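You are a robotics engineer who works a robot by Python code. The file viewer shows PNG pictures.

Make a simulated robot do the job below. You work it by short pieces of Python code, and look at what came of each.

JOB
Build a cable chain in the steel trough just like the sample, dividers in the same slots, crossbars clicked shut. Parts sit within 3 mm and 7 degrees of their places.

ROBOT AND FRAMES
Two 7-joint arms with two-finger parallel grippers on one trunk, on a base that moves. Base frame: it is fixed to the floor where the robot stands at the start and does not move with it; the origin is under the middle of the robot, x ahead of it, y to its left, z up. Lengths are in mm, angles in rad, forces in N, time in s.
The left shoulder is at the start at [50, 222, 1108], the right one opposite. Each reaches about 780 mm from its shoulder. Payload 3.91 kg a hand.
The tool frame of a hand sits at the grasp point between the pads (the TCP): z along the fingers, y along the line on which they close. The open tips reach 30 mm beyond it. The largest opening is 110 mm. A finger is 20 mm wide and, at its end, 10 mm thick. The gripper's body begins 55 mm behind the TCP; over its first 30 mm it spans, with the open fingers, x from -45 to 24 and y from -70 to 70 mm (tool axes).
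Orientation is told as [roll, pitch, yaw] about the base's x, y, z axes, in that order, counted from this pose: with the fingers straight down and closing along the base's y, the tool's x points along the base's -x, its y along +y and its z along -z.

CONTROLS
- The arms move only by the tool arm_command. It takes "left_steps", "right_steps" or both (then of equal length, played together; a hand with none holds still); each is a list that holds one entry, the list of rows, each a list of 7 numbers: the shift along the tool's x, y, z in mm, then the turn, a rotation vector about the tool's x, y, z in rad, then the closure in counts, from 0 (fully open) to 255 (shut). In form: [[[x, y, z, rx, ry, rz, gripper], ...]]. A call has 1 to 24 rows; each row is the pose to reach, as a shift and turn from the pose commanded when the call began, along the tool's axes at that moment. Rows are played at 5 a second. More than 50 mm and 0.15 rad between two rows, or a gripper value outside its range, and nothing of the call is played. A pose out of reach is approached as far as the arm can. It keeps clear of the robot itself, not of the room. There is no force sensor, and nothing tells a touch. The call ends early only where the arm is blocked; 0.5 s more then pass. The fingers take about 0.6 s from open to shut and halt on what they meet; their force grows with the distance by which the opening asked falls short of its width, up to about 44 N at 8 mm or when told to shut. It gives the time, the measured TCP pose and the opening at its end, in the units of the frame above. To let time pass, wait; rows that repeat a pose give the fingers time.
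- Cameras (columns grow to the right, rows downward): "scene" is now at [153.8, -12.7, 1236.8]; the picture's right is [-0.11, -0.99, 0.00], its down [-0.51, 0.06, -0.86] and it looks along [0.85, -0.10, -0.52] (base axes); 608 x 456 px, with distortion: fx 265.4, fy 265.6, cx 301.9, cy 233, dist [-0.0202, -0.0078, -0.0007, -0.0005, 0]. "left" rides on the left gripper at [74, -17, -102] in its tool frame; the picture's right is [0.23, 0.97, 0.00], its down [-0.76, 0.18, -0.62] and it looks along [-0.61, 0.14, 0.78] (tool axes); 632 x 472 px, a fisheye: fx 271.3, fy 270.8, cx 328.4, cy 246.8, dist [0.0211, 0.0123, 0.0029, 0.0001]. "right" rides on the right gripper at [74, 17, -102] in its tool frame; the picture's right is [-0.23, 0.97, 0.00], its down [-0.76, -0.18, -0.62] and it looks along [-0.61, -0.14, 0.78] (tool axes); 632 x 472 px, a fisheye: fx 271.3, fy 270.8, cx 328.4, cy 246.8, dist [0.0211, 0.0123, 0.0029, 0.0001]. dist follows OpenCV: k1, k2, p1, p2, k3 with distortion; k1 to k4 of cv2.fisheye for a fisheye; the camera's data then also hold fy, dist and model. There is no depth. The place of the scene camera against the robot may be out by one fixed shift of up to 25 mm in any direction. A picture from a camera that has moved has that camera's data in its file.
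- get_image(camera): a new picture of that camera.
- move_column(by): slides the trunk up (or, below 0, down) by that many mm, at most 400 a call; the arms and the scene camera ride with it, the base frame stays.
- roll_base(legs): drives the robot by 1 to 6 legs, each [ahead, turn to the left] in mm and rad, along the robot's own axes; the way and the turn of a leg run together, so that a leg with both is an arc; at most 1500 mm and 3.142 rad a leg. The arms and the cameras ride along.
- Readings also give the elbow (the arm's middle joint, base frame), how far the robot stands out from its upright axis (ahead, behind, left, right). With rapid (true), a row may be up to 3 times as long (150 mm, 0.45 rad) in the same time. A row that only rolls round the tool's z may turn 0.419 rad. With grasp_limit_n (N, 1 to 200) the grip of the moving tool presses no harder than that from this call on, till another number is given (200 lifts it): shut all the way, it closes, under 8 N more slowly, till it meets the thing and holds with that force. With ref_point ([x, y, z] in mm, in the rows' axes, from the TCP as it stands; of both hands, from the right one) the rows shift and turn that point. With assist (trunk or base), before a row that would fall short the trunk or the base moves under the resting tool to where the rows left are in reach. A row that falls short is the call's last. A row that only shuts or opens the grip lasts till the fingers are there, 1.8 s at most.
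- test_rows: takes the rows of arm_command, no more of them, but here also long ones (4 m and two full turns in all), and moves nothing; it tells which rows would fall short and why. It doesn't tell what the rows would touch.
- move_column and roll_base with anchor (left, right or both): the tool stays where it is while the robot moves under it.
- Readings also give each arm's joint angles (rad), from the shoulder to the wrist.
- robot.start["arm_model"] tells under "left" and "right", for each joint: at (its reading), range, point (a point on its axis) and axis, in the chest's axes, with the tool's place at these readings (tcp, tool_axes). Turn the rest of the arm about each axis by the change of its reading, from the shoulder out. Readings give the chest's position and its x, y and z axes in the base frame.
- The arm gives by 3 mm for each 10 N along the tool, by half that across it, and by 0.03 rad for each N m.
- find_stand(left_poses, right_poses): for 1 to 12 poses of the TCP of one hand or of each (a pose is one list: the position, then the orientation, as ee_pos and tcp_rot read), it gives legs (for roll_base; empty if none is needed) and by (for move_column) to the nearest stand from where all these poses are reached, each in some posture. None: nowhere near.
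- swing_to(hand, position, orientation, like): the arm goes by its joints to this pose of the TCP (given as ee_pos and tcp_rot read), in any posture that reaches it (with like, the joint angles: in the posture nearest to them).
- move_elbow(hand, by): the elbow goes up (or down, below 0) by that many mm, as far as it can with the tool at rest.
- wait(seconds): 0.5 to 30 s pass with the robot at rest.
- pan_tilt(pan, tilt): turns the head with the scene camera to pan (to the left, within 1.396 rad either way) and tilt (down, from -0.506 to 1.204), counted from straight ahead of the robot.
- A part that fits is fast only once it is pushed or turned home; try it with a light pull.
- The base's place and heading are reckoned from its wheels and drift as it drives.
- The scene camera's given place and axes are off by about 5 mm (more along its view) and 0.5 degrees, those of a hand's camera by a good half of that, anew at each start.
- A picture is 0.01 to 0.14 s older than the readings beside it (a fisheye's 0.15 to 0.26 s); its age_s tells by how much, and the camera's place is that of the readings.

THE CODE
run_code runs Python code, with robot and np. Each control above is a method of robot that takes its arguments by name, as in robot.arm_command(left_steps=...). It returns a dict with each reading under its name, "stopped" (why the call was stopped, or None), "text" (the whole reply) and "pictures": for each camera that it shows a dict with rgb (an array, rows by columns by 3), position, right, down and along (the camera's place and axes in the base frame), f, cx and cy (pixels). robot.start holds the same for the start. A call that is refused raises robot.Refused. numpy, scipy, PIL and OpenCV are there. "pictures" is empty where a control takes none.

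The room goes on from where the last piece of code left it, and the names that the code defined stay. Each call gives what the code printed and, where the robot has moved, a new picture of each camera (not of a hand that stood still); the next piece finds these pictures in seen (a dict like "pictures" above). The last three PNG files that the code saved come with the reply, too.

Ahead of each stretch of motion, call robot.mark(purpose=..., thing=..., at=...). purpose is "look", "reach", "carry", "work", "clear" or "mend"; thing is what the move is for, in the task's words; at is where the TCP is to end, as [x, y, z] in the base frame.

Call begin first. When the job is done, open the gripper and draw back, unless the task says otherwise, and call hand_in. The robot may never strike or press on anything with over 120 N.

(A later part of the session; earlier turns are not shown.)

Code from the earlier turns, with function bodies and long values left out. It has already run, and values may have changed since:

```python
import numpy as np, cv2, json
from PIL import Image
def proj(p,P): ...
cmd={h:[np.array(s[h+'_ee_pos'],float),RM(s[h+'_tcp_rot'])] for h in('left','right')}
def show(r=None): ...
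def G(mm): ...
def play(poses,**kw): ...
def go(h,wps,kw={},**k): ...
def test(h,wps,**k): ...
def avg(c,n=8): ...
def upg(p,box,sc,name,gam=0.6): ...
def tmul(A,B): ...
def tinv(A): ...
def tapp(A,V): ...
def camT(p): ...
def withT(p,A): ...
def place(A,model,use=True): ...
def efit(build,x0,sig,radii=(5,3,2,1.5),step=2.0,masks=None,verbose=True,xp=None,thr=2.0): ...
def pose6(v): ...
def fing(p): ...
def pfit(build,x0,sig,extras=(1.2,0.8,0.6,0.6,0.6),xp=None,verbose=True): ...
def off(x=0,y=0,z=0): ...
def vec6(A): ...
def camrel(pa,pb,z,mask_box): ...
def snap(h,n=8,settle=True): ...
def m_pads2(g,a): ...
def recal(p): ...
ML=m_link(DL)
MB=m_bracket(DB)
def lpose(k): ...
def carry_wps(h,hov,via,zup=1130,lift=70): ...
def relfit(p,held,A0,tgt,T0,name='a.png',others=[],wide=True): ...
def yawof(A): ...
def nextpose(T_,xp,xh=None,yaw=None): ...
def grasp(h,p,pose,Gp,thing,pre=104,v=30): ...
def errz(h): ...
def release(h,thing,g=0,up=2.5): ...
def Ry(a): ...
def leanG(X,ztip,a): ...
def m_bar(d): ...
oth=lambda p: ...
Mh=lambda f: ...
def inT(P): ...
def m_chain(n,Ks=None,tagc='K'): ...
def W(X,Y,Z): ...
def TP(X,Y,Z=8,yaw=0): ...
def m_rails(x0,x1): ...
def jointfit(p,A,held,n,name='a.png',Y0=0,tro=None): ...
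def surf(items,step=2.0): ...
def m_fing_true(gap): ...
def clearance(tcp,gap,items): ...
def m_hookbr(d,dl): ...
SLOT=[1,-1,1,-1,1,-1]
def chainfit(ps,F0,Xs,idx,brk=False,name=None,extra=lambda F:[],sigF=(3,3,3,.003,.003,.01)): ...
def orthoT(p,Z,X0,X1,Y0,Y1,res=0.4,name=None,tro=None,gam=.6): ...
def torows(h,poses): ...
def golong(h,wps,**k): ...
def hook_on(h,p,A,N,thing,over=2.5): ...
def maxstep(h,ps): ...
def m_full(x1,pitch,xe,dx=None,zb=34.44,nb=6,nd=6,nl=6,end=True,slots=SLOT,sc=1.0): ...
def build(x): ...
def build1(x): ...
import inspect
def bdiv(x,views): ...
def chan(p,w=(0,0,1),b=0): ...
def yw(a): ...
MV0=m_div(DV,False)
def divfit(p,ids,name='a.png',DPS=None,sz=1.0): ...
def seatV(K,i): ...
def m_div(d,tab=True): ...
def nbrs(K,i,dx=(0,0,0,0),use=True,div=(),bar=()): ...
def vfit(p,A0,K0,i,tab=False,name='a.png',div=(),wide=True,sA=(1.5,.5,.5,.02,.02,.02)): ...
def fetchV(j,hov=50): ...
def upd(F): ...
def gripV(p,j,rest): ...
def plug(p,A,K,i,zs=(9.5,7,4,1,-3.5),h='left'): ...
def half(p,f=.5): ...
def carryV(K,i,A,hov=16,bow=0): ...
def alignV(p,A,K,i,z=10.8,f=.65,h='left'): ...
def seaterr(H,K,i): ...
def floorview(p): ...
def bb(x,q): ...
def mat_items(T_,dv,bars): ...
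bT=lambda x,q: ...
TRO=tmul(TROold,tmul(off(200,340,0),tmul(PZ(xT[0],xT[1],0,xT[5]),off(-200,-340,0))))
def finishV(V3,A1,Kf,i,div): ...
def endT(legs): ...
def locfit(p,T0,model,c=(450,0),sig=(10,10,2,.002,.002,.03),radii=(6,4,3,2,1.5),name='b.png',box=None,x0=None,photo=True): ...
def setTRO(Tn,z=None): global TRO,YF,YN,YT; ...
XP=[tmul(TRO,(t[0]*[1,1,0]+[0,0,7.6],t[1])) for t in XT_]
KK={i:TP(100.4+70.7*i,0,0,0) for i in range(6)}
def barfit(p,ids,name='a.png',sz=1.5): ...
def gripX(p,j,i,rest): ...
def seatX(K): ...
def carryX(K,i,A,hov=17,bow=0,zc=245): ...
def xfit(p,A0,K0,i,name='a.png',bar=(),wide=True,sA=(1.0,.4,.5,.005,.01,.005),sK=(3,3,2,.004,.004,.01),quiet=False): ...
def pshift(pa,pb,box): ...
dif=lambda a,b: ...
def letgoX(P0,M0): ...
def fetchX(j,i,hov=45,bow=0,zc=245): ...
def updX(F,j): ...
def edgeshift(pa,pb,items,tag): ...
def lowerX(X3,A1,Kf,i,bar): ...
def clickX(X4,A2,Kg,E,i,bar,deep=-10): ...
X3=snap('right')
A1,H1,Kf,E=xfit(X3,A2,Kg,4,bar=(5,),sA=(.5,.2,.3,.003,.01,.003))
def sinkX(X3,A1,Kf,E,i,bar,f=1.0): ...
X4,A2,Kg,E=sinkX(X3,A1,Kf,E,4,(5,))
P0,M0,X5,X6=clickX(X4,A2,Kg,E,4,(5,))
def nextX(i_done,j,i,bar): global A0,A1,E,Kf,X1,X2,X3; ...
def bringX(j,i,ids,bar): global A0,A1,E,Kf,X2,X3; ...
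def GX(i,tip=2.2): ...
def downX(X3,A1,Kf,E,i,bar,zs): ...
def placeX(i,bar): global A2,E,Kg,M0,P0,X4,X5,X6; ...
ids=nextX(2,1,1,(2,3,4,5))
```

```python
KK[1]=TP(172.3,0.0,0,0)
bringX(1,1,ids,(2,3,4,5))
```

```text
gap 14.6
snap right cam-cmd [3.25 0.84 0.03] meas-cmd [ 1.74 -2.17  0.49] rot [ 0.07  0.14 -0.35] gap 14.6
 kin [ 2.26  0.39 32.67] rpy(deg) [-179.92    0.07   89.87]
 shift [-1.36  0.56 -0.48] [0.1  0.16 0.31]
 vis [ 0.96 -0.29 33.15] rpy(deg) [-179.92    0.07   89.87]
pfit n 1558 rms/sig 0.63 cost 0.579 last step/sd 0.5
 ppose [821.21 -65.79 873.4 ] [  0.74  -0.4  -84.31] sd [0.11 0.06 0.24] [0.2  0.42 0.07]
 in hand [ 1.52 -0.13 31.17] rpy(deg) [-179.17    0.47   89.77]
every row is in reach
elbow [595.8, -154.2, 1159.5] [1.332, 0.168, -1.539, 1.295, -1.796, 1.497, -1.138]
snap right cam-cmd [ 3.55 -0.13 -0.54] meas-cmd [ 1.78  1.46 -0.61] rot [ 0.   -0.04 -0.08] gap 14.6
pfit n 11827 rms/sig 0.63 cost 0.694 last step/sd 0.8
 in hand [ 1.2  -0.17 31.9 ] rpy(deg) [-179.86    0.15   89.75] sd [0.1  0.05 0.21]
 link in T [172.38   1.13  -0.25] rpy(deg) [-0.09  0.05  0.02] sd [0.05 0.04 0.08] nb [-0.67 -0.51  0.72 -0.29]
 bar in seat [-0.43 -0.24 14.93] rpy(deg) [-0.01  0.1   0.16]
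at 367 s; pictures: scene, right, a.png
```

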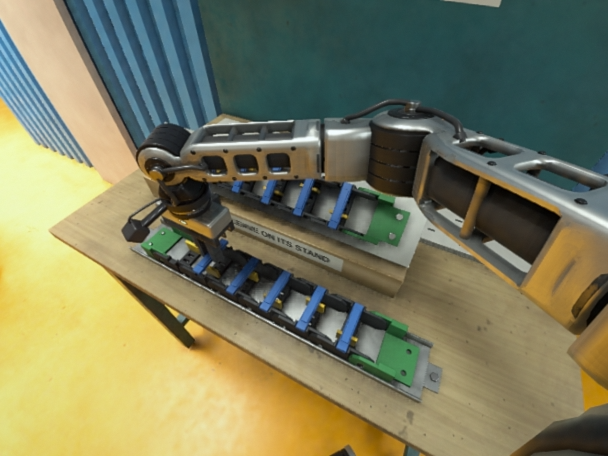

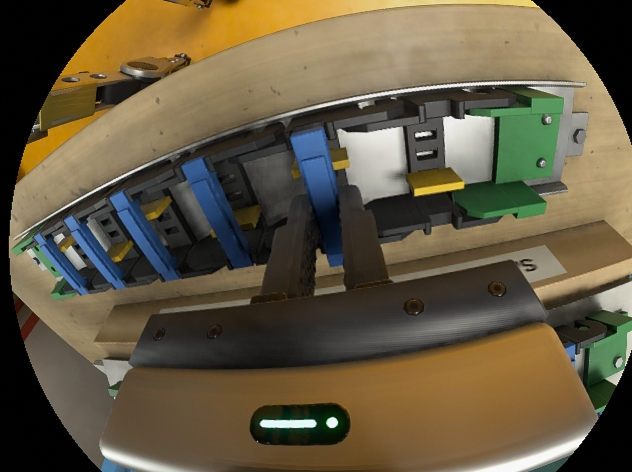

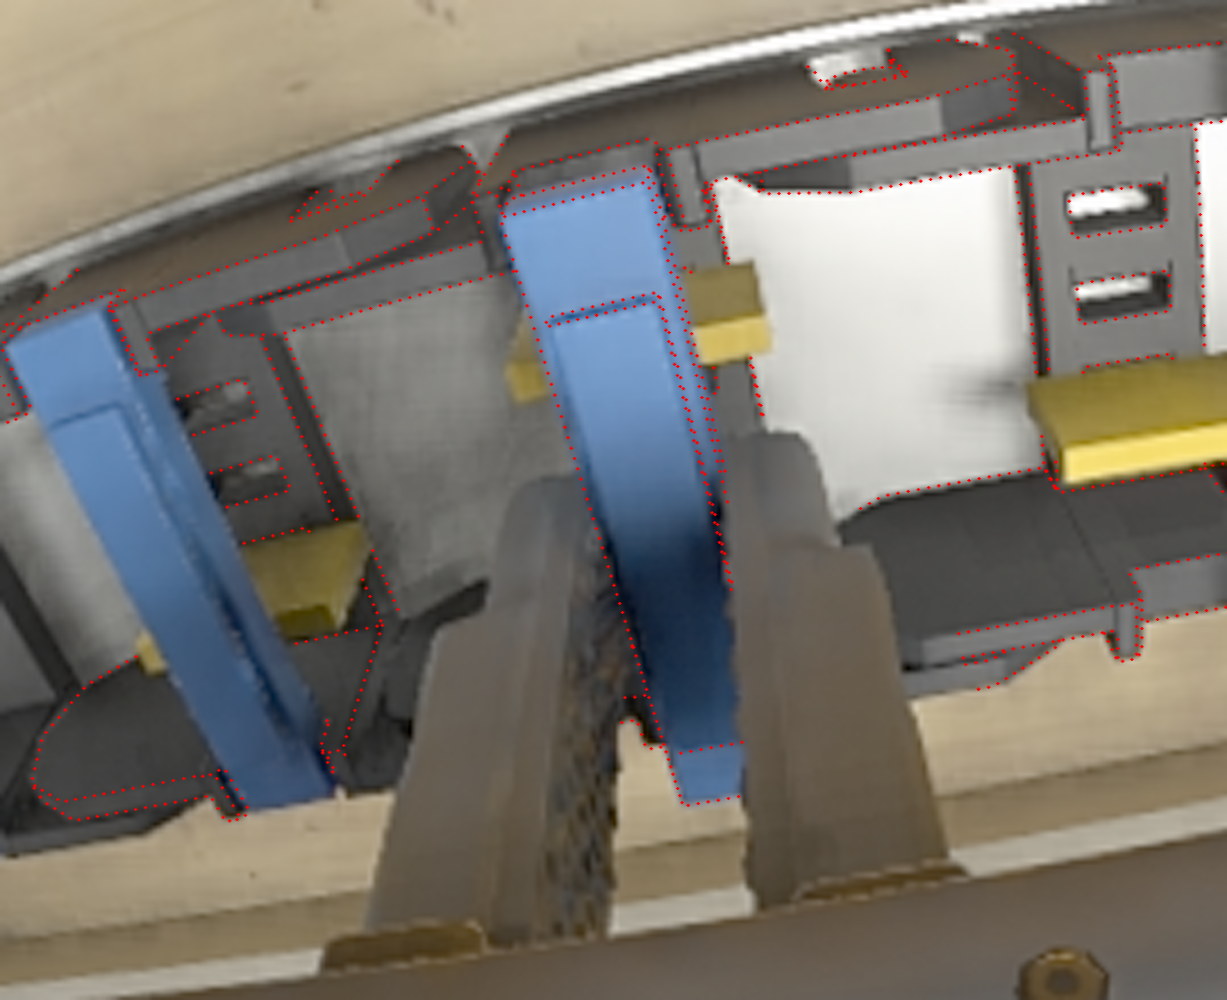

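```python
placeX(1,(2,3,4,5))
```

```text
snap right cam-cmd [ 3.72 -0.47  1.22] meas-cmd [ 1.83 -0.1  -0.58] rot [0.2  0.06 0.03] gap 14.6
pfit n 12262 rms/sig 0.61 cost 0.687 last step/sd 0.3
 in hand [ 1.17  0.06 31.95] rpy(deg) [-179.87    0.21   89.44] sd [0.09 0.05 0.18]
 link in T [172.63   1.2   -0.26] rpy(deg) [-0.12  0.05  0.03] sd [0.05 0.04 0.07] nb [-0.67 -0.39  0.61 -0.17]
 bar in seat [ 0.32 -0.07  2.66] rpy(deg) [-0.04  0.32  0.44]
errz 8.880530459305305
snap right cam-cmd [ 2.77  0.46 10.6 ] meas-cmd [ 3.4  -0.2   8.88] rot [ 0.14 -0.14  0.02] gap 14.6
pfit n 12498 rms/sig 0.63 cost 0.704 last step/sd 0.4
 in hand [ 0.99  0.22 32.24] rpy(deg) [179.95   0.23  89.07] sd [0.11 0.06 0.21]
 link in T [172.38   1.31  -0.42] rpy(deg) [-0.12  0.08  0.04] sd [0.05 0.03 0.06] nb [-0.61 -0.29  0.72 -0.11]
 bar in seat [-0.14  0.51 -0.71] rpy(deg) [0.32 0.23 0.78]
snap right cam-cmd [2.56 1.4  0.14] meas-cmd [ 1.3  -0.5  -0.72] rot [ 0.13 -0.02  0.04] gap 14.6
  own lug - lowered->pressed [-0.04  1.78]  pressed->pulled [ 0. -0.]
  own lug + lowered->pressed [-0.2   0.69]  pressed->pulled [ 0.03 -0.  ]
  own far lug lowered->pressed [-0.17  1.32]  pressed->pulled [-0. -0.]
  neighbour lug lowered->pressed [ 0. -0.]  pressed->pulled [-0.26  0.63]
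  neighbour divider lowered->pressed [0.77 2.26]  pressed->pulled [-0.18  0.25]
at 372 s; pictures: scene, right, b.png, a.png
```

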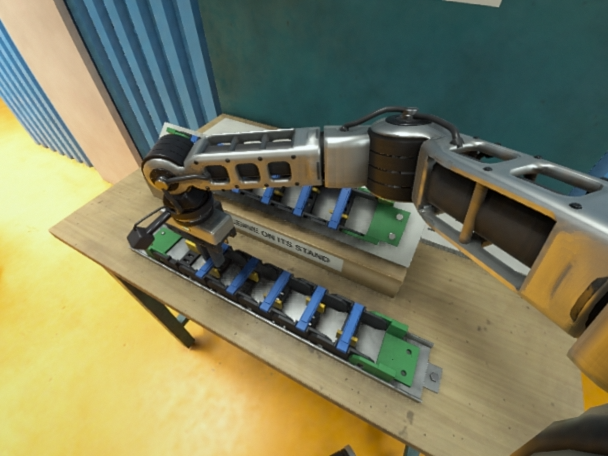

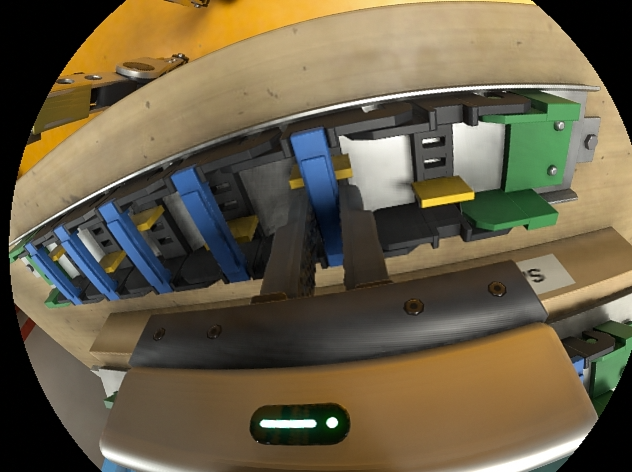

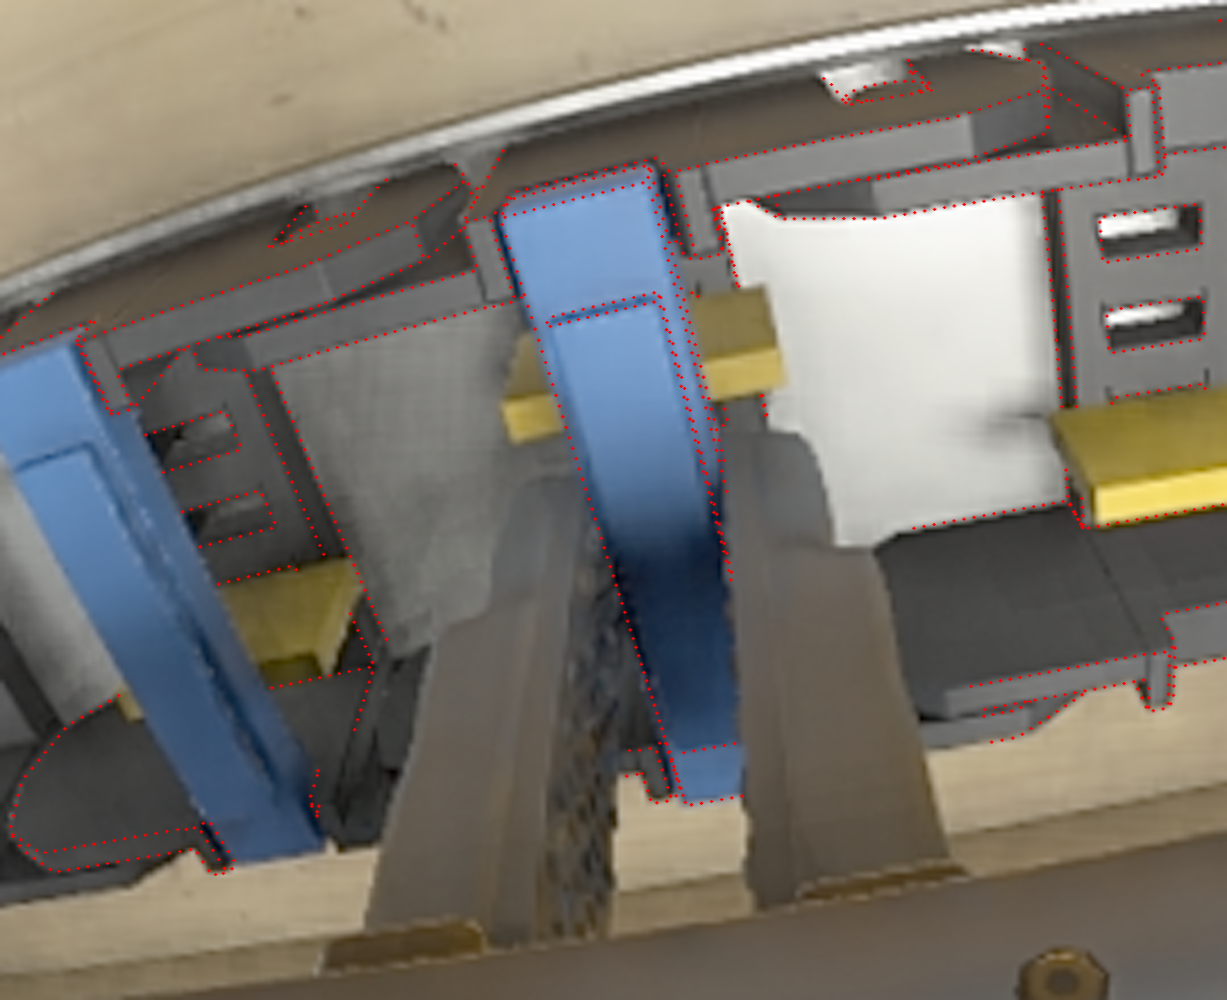

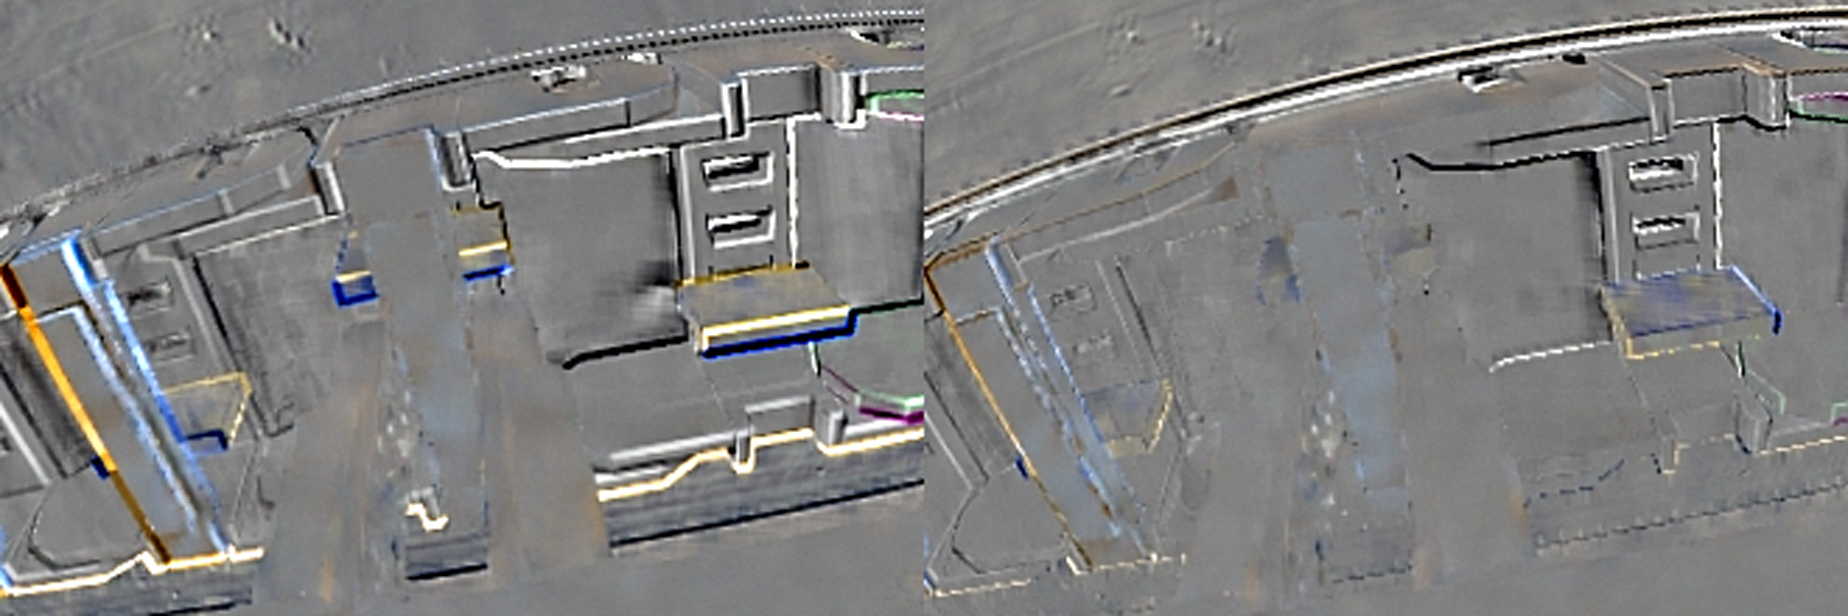

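```python
zt=TRO[0][2]-3
bxs=[(300,30,520,75),(130,100,220,135),(400,245,500,255)]
for a,b,nm in((X4,X5,'lowered->pressed'),(X5,X6,'pressed->pulled')):
    q=dict(withT(b,camT(a))); d,rr=camrel(a,q,zt,bxs); print(nm,TRO[1].T@d,rr,'readings',TRO[1].T@(b['tcp'][0]-a['tcp'][0]))
def fixfit(p,K0):
    b=lambda x:[(p,place(pose6(x[:6]),ML,'K')+place(tmul(pose6(x[:6]),off(0,14,9.2)),MV0,'V')+place(pose6(x[6:]),MB,'B')+place(KK[1],ML,False)+fing(p))]
    x0=np.r_[vec6(K0),vec6(tmul(K0,off(-101)))]; sg=[3,3,3,.003,.003,.01]*2
    x,sd=efit(b,x0,sg,radii=(4,3,2),verbose=False); x,sd=pfit(b,x,sg,xp=x0,verbose=False)
    return [tmul(tinv(pose6(v)),p['tcp'])[0].round(2) for v in(x[:6],x[6:])]
for q in(X4,X5,X6): print('TCP in link1 / bracket frames',fixfit(q,tmul(KK[1],off(-71.2))))
```

```text
lowered->pressed [ 0.37  0.98 -3.23] [ 0.14  0.21 -0.01] readings [-0.58  0.4  -3.24]
pressed->pulled [ 0.58 -0.1   1.22] [ 0.12  0.22 -0.01] readings [-0.43 -1.12  2.27]
TCP in link1 / bracket frames [array([71.22,  1.46, 68.57]), array([173.08,   0.53,  71.96])]
TCP in link1 / bracket frames [array([70.78,  1.7 , 65.47]), array([172.64,   0.69,  68.64])]
TCP in link1 / bracket frames [array([71.03,  1.03, 65.97]), array([172.77,   0.04,  69.98])]
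at 372 s; pictures: none, as the robot has not moved
```

```python
P0=P0-TRO[1]@[0.6,-0.5,0]
r=play({'right':[(P0+[0,0,4.3],M0,255)]})
X6b=snap('right')
def pullrep(X5,X6,Kh,i):
    def boxof(P,r=9): u=proj(X5,tapp(Kh,np.array([P],float))).reshape(-1); return (int(u[0]-r),int(u[1]-r),int(u[0]+r),int(u[1]+r))
    sg=1 if i==0 else -1
    for k,P in {'own lug -':(-11,-35,42.8),'own lug +':(11,-35,42.8),'own far lug':(11,40,42.8),'neighbour lug':(sg*60,-35,42.8),'neighbour divider':(sg*56,-14*SLOT[i],33.6)}.items():
        print(' ',k,' pressed->pulled',pshift(X5,X6,boxof(P)))
    Image.fromarray(cv2.resize(dif(X6,X5).astype(np.uint8),None,fx=3.5,fy=3.5,interpolation=cv2.INTER_CUBIC)).save('a.png')
pullrep(X5,X6b,KK[1],1); print(fixfit(X6b,tmul(KK[1],off(-71.2))))
```

```text
snap right cam-cmd [ 2.92 -0.01  0.09] meas-cmd [ 2.76 -1.54 -1.12] rot [0.2  0.04 0.1 ] gap 14.6
  own lug -  pressed->pulled [ 0.02 -0.12]
  own lug +  pressed->pulled [ 0.01 -0.02]
  own far lug  pressed->pulled [ 0.   -0.02]
  neighbour lug  pressed->pulled [-2.09 -1.8 ]
  neighbour divider  pressed->pulled [-1.1  -2.95]
[array([71.07,  2.02, 68.72]), array([172.78,   1.24,  71.89])]
at 373 s; pictures: scene, a.png
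```

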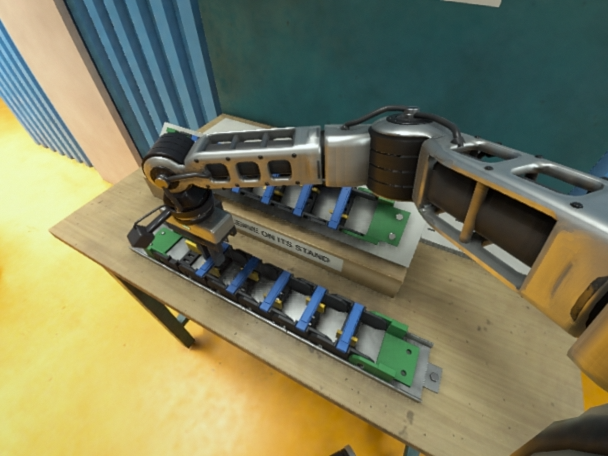

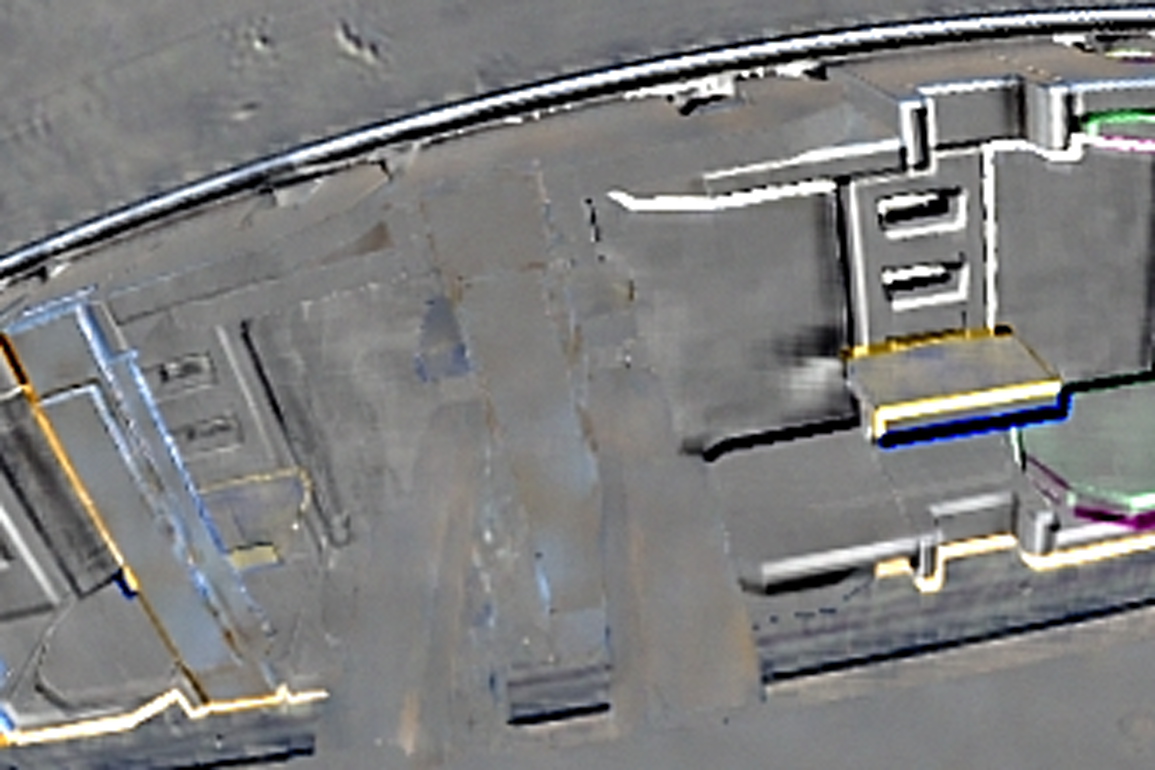

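```python
P0=P0-TRO[1]@[0.4,0.4,0]
play({'right':[(P0+[0,0,1.5],M0,255)]}) if False else None
ids=nextX(1,0,0,(1,2,3,4,5))
```

```text
snap right cam-cmd [ 2.88 -1.02  0.85] meas-cmd [ 2.9  -0.71 -1.72] rot [ 0.07 -0.15  0.07] gap 29.8
pfit n 13580 rms/sig 0.64 cost 0.669 last step/sd 0.7
 in hand [ 0.76  0.7  28.74] rpy(deg) [-179.75    0.18   89.59] sd [0.13 0.06 0.23]
 link in T [171.65   1.53   0.11] rpy(deg) [-0.17  0.08  0.04] sd [0.05 0.03 0.06] nb [-0.61 -0.33  0.14 -0.18]
 bar in seat [ 0.13  0.28 -0.42] rpy(deg) [0.08 0.11 0.31]
every row is in reach
elbow [674.7, -260.7, 1174.6] [1.321, 0.627, -1.361, 0.789, -1.759, 1.47, 1.023]
snap right cam-cmd [ 1.7  -1.78  2.06] meas-cmd [ 1.19 -1.33  1.8 ] rot [ 0.15 -0.13 -0.17] gap 42.0
n 300 med|e| 0.37 inl 0.69
pfit n 1596 rms/sig 0.52 cost 0.471 last step/sd 0.1
[-0.82 -1.17  0.67] [0.5  0.49 0.25] [[ 0.03 -0.03 -0.  ]]
0 [320.94 337.39   7.97] rpy(deg) [0.   0.   0.16]
at 379 s; pictures: scene, right, c.png, b.png
```

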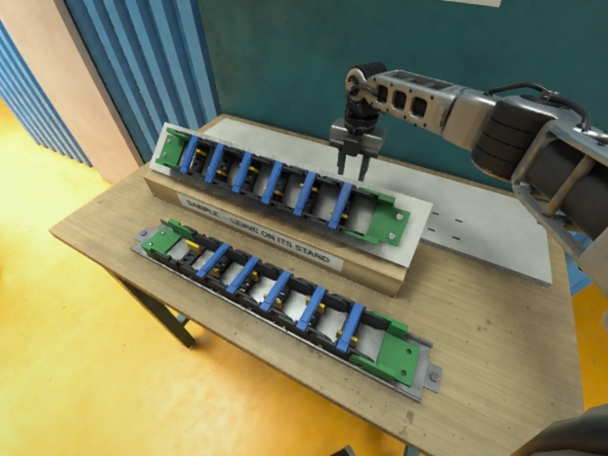

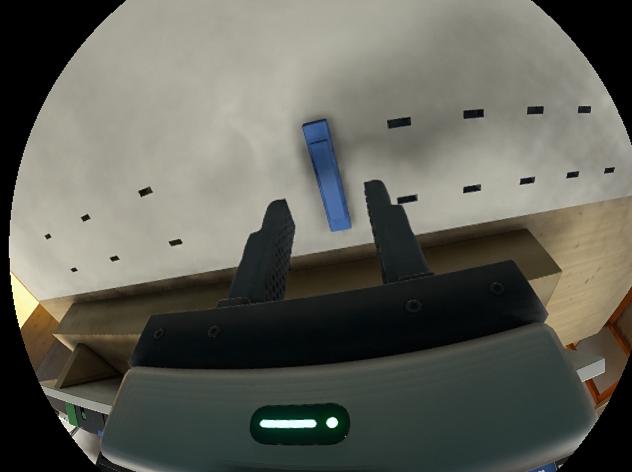

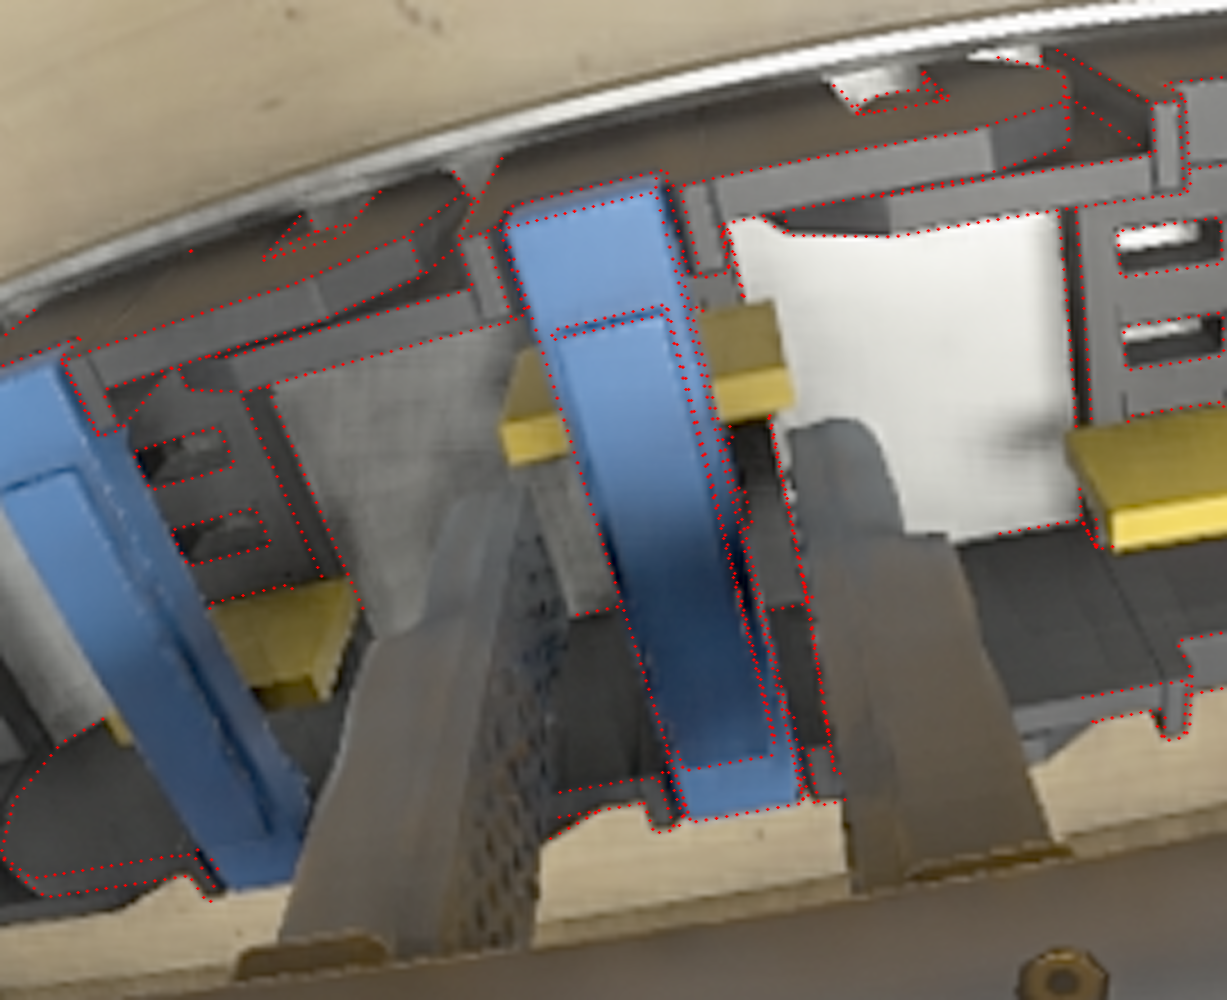

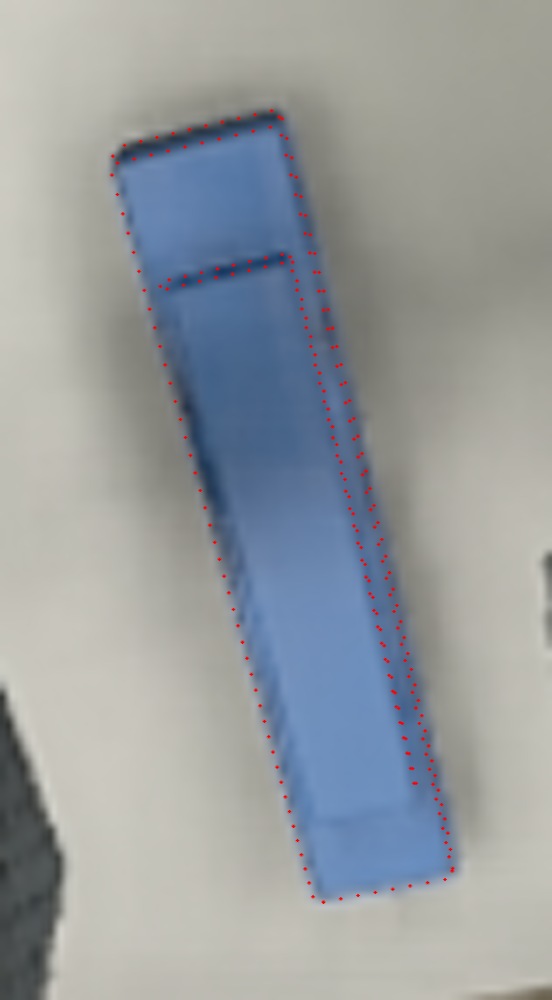

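```python
XP[0]=(XP[0][0]+TRO[1]@[0,-.25,-.55],XP[0][1])
KK[0]=TP(100.6,0.5,0,0)
g=tmul(XP[0],GX(0)); print(test('right',[(g[0],g[1],None)]))
sv=(cmd['right'][0].copy(),cmd['right'][1].copy())
A0=tinv(GX(0)); wp=carryX(KK[0],0,A0,hov=15)
print(test('right',[(g[0],g[1],None)]+wp+[(wp[-1][0]-[0,0,26],None,None)],w=.19,v=44))
```

```text
every row is in reach
every row is in reach
at 379 s; pictures: scene
```

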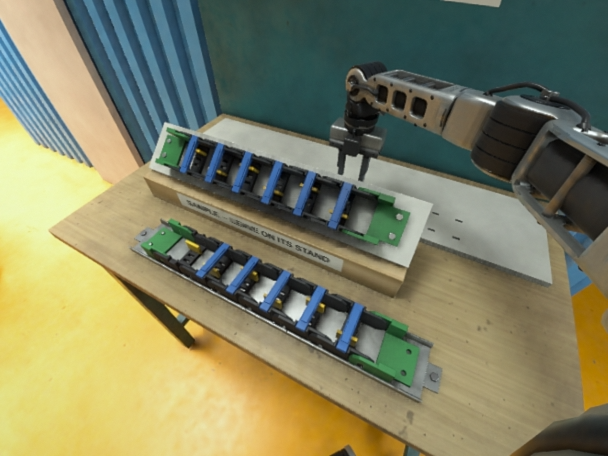

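```python
bringX(0,0,ids,(1,2,3,4,5))
```

```text
gap 14.8
snap right cam-cmd [2.03 0.24 1.27] meas-cmd [ 1.59 -0.59 -0.36] rot [ 0.05  0.09 -0.25] gap 14.8
 kin [-2.76  0.79 31.31] rpy(deg) [-179.78   -0.08   89.92]
pfit n 1524 rms/sig 0.68 cost 0.611 last step/sd 0.7
 ppose [816.08 -11.84 872.39] [  0.57  -1.85 -85.1 ] sd [0.13 0.06 0.26] [0.2  0.43 0.07]
 in hand [-2.22 -0.12 30.93] rpy(deg) [-179.21    1.77   90.62]
every row is in reach
elbow [521.0, -105.9, 1169.0] [1.365, -0.133, -1.545, 0.754, -1.752, 1.461, -1.375]
snap right cam-cmd [ 4.12  0.28 -0.2 ] meas-cmd [ 2.93 -1.53  0.12] rot [-0.21 -0.13 -0.01] gap 14.6
pfit n 10317 rms/sig 0.70 cost 0.717 last step/sd 4.0
 in hand [-2.43  0.07 31.37] rpy(deg) [-179.81    0.21   90.04] sd [0.11 0.06 0.21]
 link in T [102.12   1.58  -0.56] rpy(deg) [0.08 0.36 0.15] sd [0.05 0.04 0.08] nb [-1.49  0.    1.31  0.28]
 bar in seat [-0.88  0.64 15.27] rpy(deg) [-0.16 -0.37 -0.2 ]
at 386 s; pictures: scene, right, a.png
```

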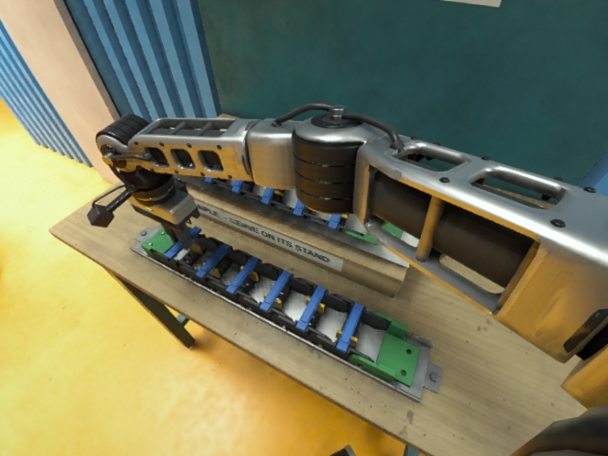

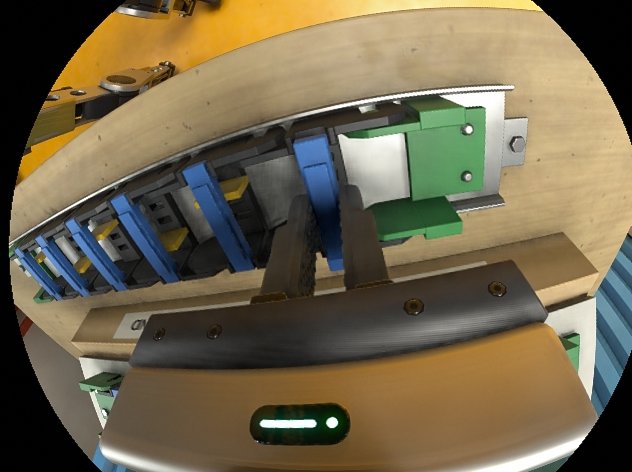

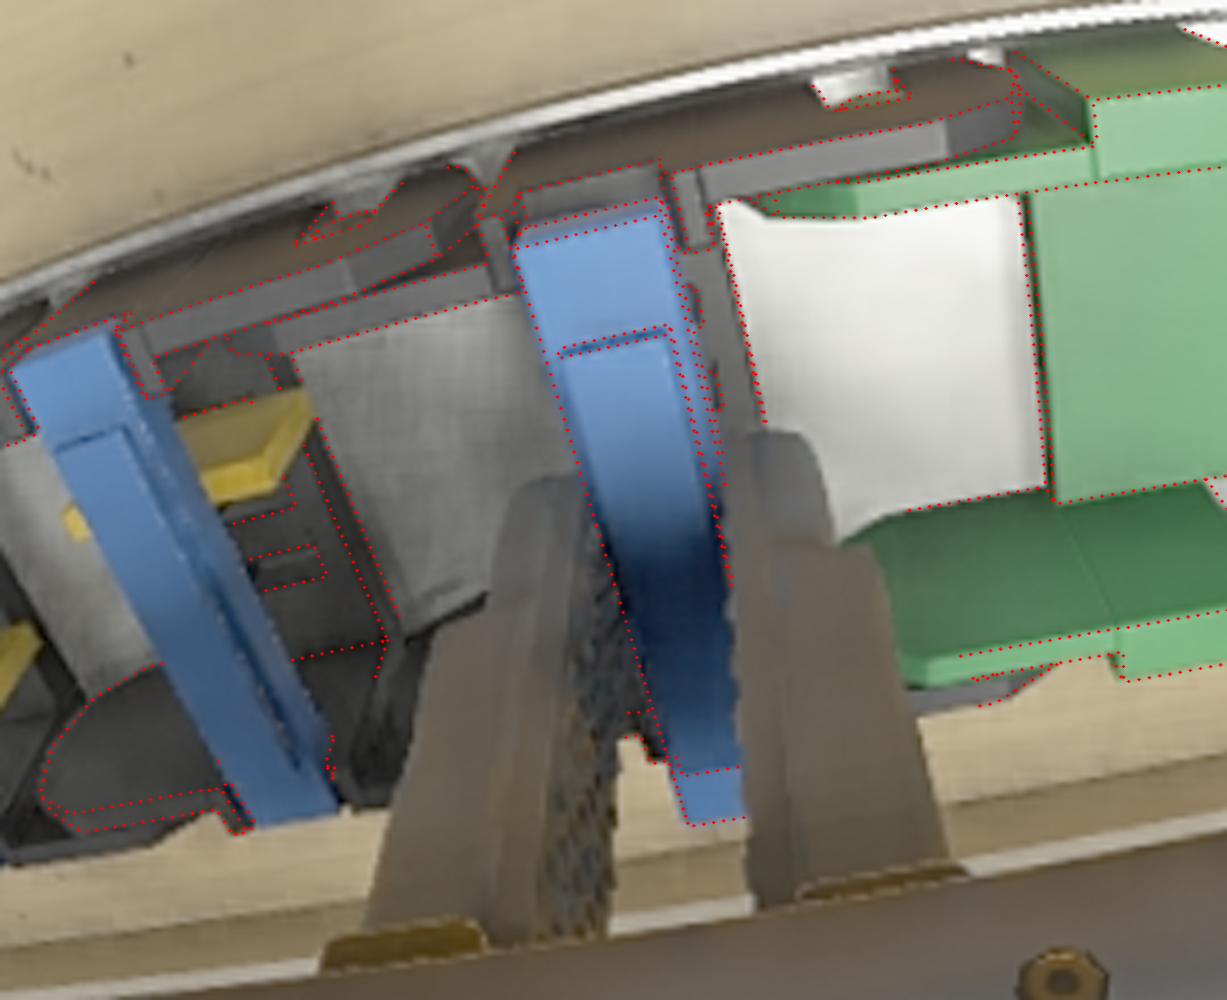

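```python
src=inspect.getsource(nbrs).replace("-100.5","-101.8").replace("'P' if use else False","'P' if (use and i>0) else False")
exec(src)
A1,H1,Kf,E=xfit(X3,A0,Kf,0,bar=(1,2,3,4,5))
```

```text
pfit n 6497 rms/sig 0.61 cost 0.626 last step/sd 0.4
 in hand [-2.43  0.06 31.37] rpy(deg) [-179.81    0.21   90.03] sd [0.11 0.06 0.21]
 link in T [102.21   1.22   0.43] rpy(deg) [-0.07  0.07  0.04] sd [0.08 0.04 0.12] nb [-0.3   0.    0.67  0.24]
 bar in seat [-0.72  0.86 14.28] rpy(deg) [-0.01 -0.08 -0.09]
at 386 s; pictures: a.png
```

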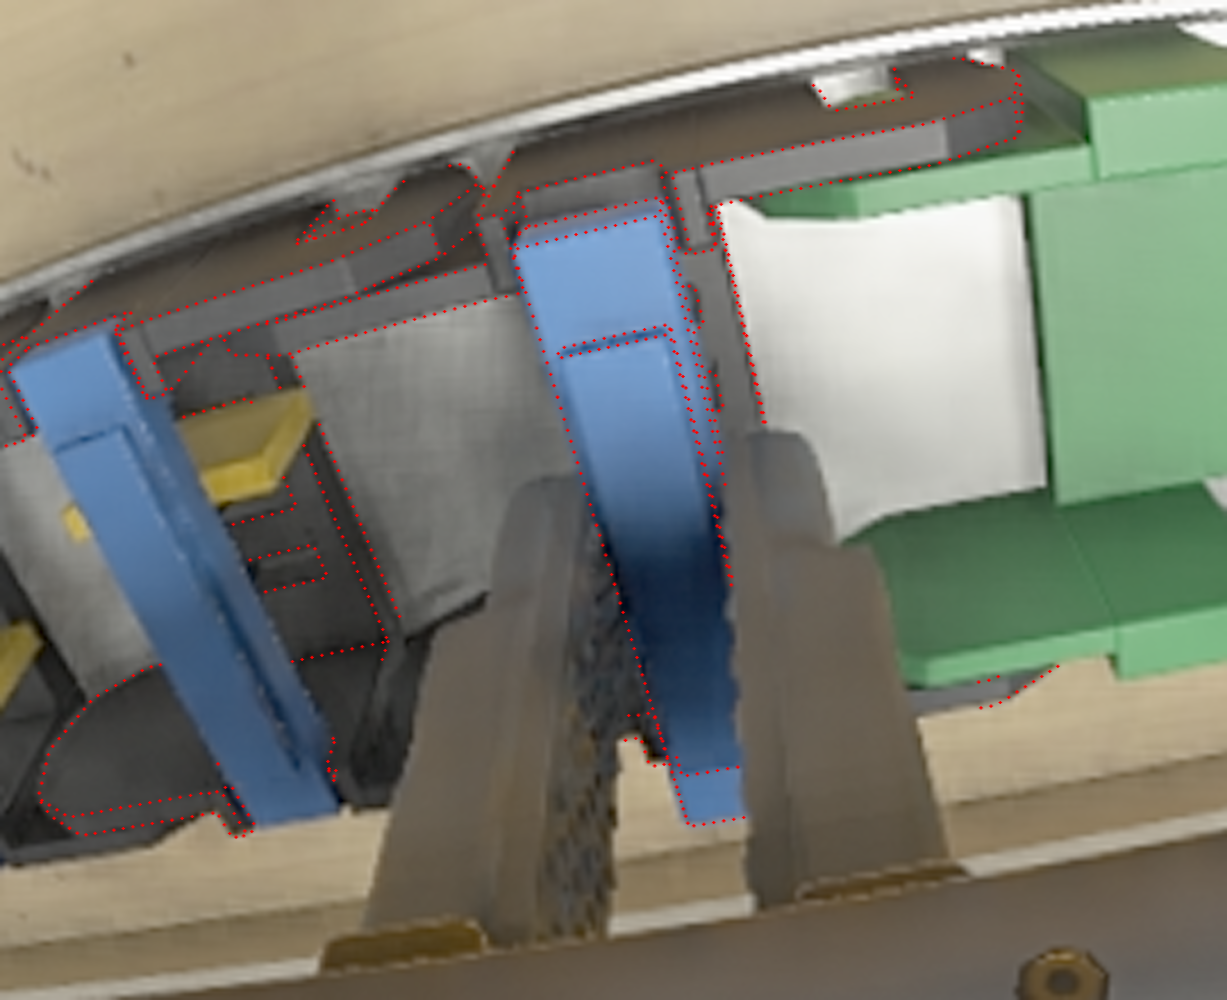

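```python
exec(inspect.getsource(pullrep)) if False else None
bar=(1,2,3,4,5)
X4,A2,Kg,E=downX(X3,A1,Kf,E,0,bar,(12,9.5,6.8)); assert np.abs(E[0][:2]).max()<1.5
X4,A2,Kg,E=sinkX(X4,A2,Kg,E,0,bar); assert E[0][2]<3.2
P0,M0,X5,X6=clickX(X4,A2,Kg,E,0,bar)
```

```text
snap right cam-cmd [3.41 0.5  0.12] meas-cmd [ 2.04 -1.6   0.91] rot [-0.19 -0.12 -0.01] gap 14.6
pfit n 6544 rms/sig 0.61 cost 0.629 last step/sd 0.1
 in hand [-2.29  0.31 31.29] rpy(deg) [-179.54    0.25   89.73] sd [0.09 0.05 0.18]
 link in T [102.26   0.78   1.12] rpy(deg) [-0.21  0.05  0.07] sd [0.08 0.04 0.11] nb [-0.3   0.    0.5   0.27]
 bar in seat [-0.43 -0.6   6.74] rpy(deg) [-0.15  0.04  0.26]
snap right cam-cmd [2.42 0.87 0.05] meas-cmd [ 2.2  -0.13 -0.05] rot [-0.17 -0.17 -0.07] gap 14.6
pfit n 6656 rms/sig 0.62 cost 0.651 last step/sd 0.6
 in hand [-2.45  0.43 31.48] rpy(deg) [-179.71    0.28   89.43] sd [0.1  0.05 0.18]
 link in T [101.44   0.74   0.14] rpy(deg) [-0.13  0.04 -0.03] sd [0.08 0.04 0.1 ] nb [-0.3   0.    0.52  0.26]
 bar in seat [-0.26 -0.03  1.78] rpy(deg) [-0.01  0.08  0.61]
errz 9.033254736827757
snap right cam-cmd [ 2.65  1.06 10.09] meas-cmd [1.37 0.32 9.03] rot [-0.05 -0.15 -0.15] gap 14.6
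pfit n 6703 rms/sig 0.63 cost 0.653 last step/sd 0.7
 in hand [-2.62  0.54 31.64] rpy(deg) [-179.85    0.3    89.05] sd [0.12 0.06 0.21]
 link in T [101.29   0.24   0.27] rpy(deg) [-0.19 -0.    0.01] sd [0.08 0.04 0.1 ] nb [-0.3   0.    0.47  0.4 ]
 bar in seat [-0.44  0.36 -0.73] rpy(deg) [0.19 0.27 0.86]
snap right cam-cmd [3.03 0.86 0.25] meas-cmd [ 1.77 -0.48 -1.27] rot [-0.18 -0.15 -0.08] gap 14.6
  own lug - lowered->pressed [-0.06  1.47]  pressed->pulled [ 0.02 -0.23]
  own lug + lowered->pressed [-0.19  0.78]  pressed->pulled [-0.01  0.01]
  own far lug lowered->pressed [ 0. -0.]  pressed->pulled [-0.03 -0.07]
  neighbour lug lowered->pressed [0.46 6.64]  pressed->pulled [0. 0.]
  neighbour divider lowered->pressed [-0.25  1.75]  pressed->pulled [ 0.01 -0.62]
at 391 s; pictures: scene, right, b.png, a.png
```

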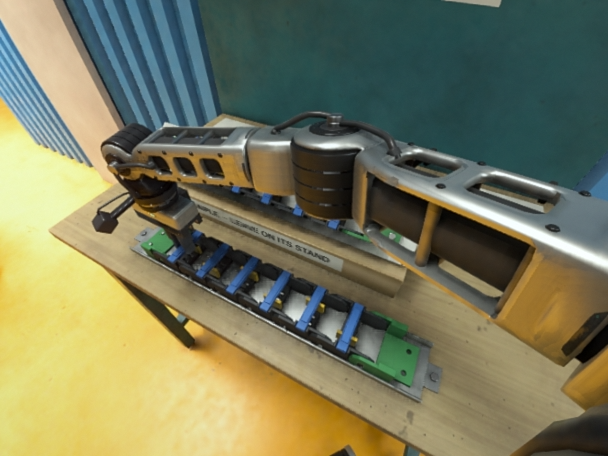

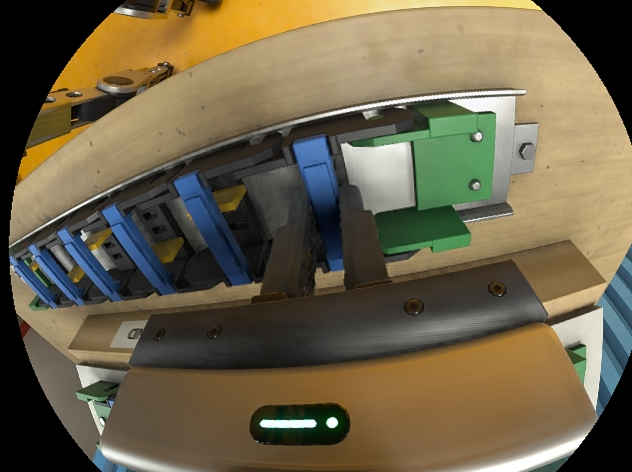

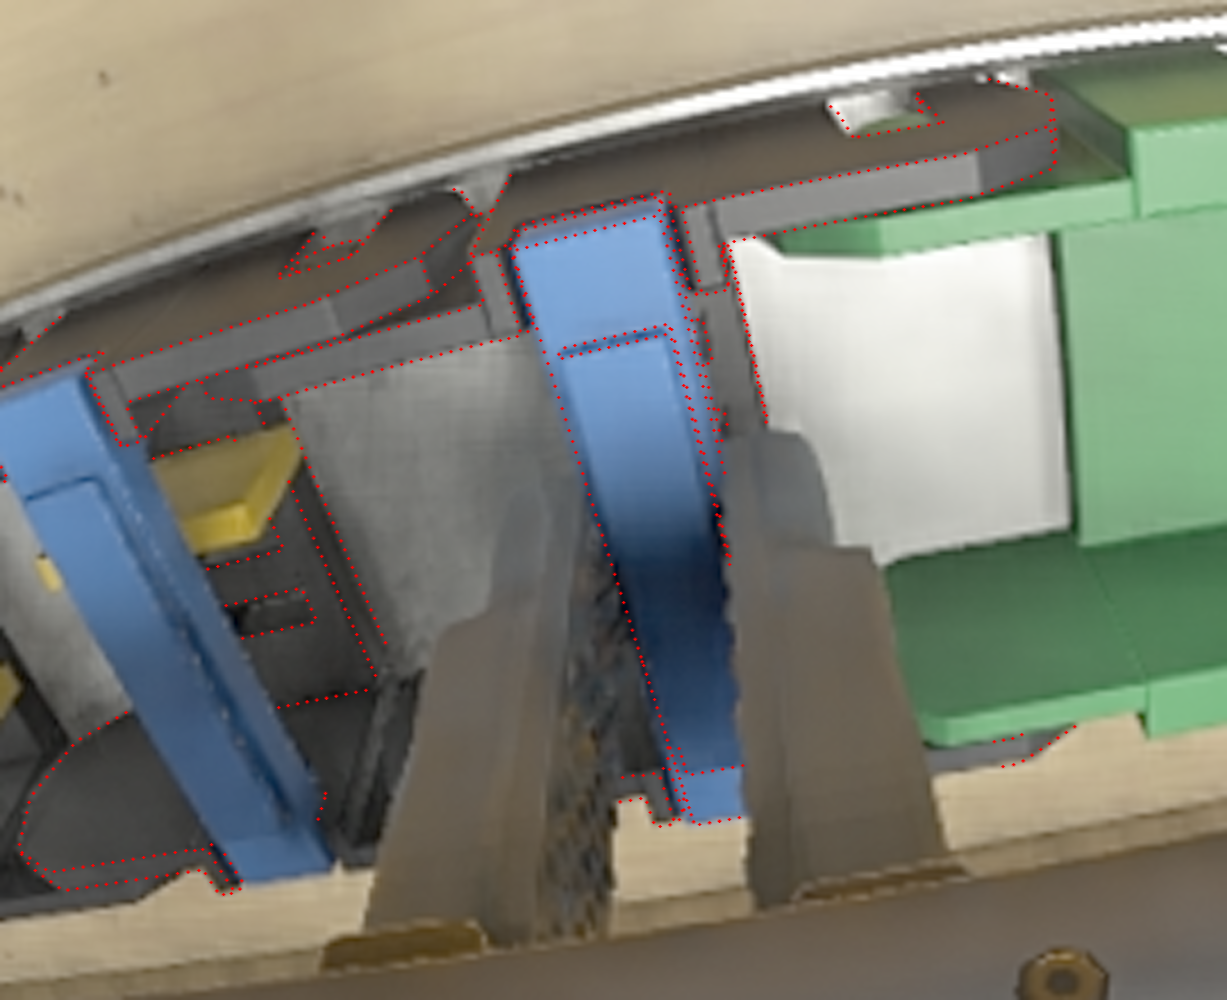

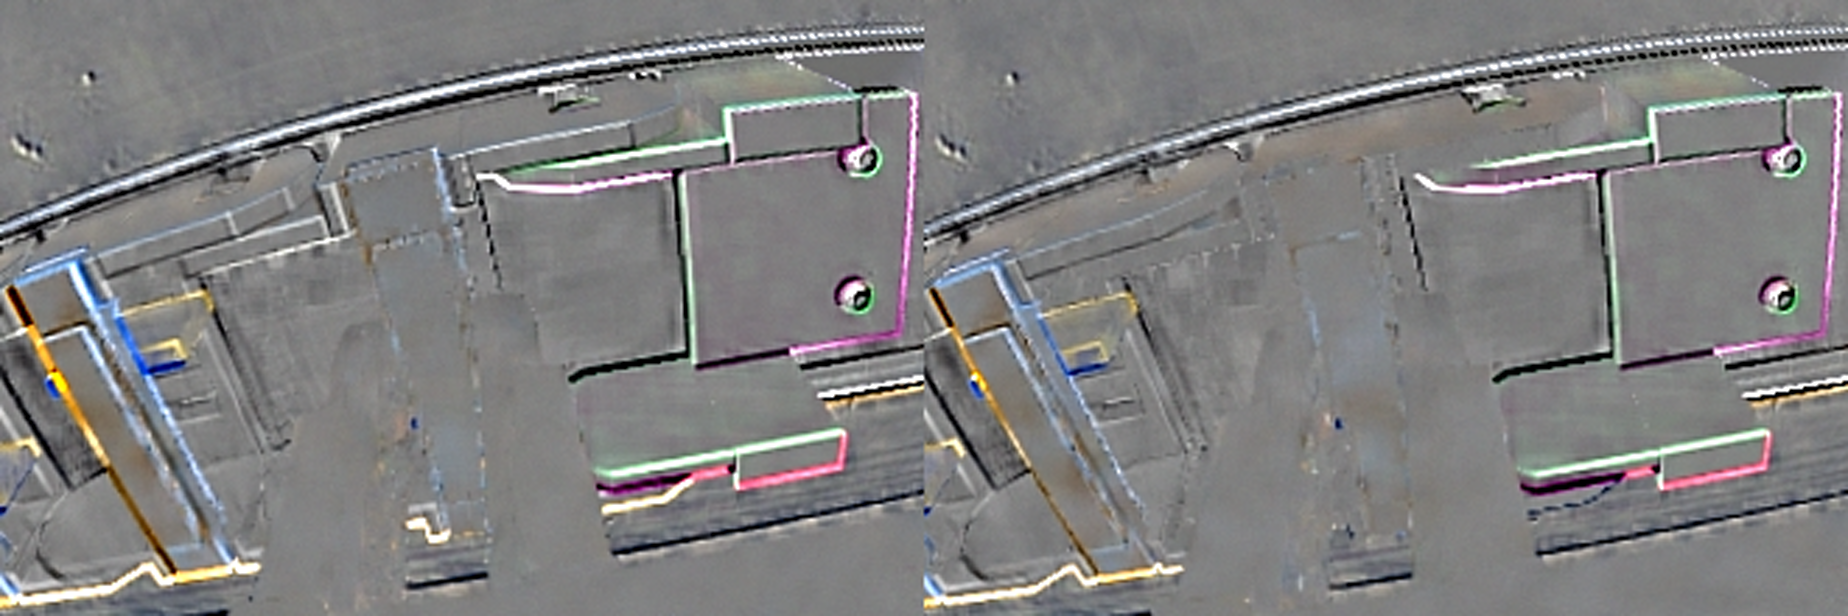

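```python
P0=P0-TRO[1]@[0.6,0,0]
letgoX(P0,M0)
X7=snap('right',settle=False); A4,H4,Kh,E7=xfit(X7,tmul(tinv(X7['tcp']),seatX(KK[0])),KK[0],0,bar=(1,2,3,4,5),sA=(1,1,1,.01,.01,.01),name='c.png')
a=inT(cmd['right'][0])
wp=[(W(a[0],a[1],a[2]+50),None,None),(W(290,-5,235),None,G(105))]
t=test('right',wp); print(t); assert t.startswith('every')
robot.mark(purpose='clear',thing='cable chain',at=list(wp[-1][0]))
r=go('right',wp); show()
RE=snap('right',n=12); upg(RE,(0,0,632,472),2.4,'a.png')
SE=avg('scene',12); upg(SE,(110,100,460,410),4,'b.png',gam=.7)
```

```text
snap right cam-cmd [ 4.13 -0.02 -1.11] meas-cmd [ 1.93  0.03 -2.07] rot [-0.01  0.05 -0.02] gap 29.5
pfit n 7637 rms/sig 0.58 cost 0.575 last step/sd 0.5
 in hand [-2.53  0.22 28.97] rpy(deg) [-179.86    0.32   89.91] sd [0.11 0.05 0.21]
 link in T [101.19   1.26  -1.29] rpy(deg) [-0.12  0.01  0.1 ] sd [0.07 0.03 0.09] nb [-0.3   0.    0.17  0.23]
 bar in seat [ 0.12  0.13 -0.15] rpy(deg) [-0.07  0.34  0.04]
every row is in reach
t 394.5 stopped None base [193.8, -289.2, 0.967] chest [194.8, -288.6, 1229.0]
  left [141.3, 113.2, 1106.3] [-0.003, -0.002, 2.175] gap 51.9 q [1.286, 1.288, -0.974, 2.351, -1.398, 1.855, -0.866] elb [-134.6, 123.5, 1211.1] err [-0.2  0.6  0.2]
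  right [474.9, -14.2, 1098.2] [0.001, -0.002, 0.094] gap 104.7 q [1.569, 0.504, -1.367, 1.911, -1.506, 1.763, -0.859] elb [664.4, -224.1, 1233.0] err [ 2.81 -0.57 -1.4 ]
snap right cam-cmd [ 4.22 -0.03  1.27] meas-cmd [ 2.91 -0.57 -1.3 ] rot [ 0.02 -0.12  0.03] gap 104.7
at 395 s; pictures: scene, right, c.png, a.png, b.png
```

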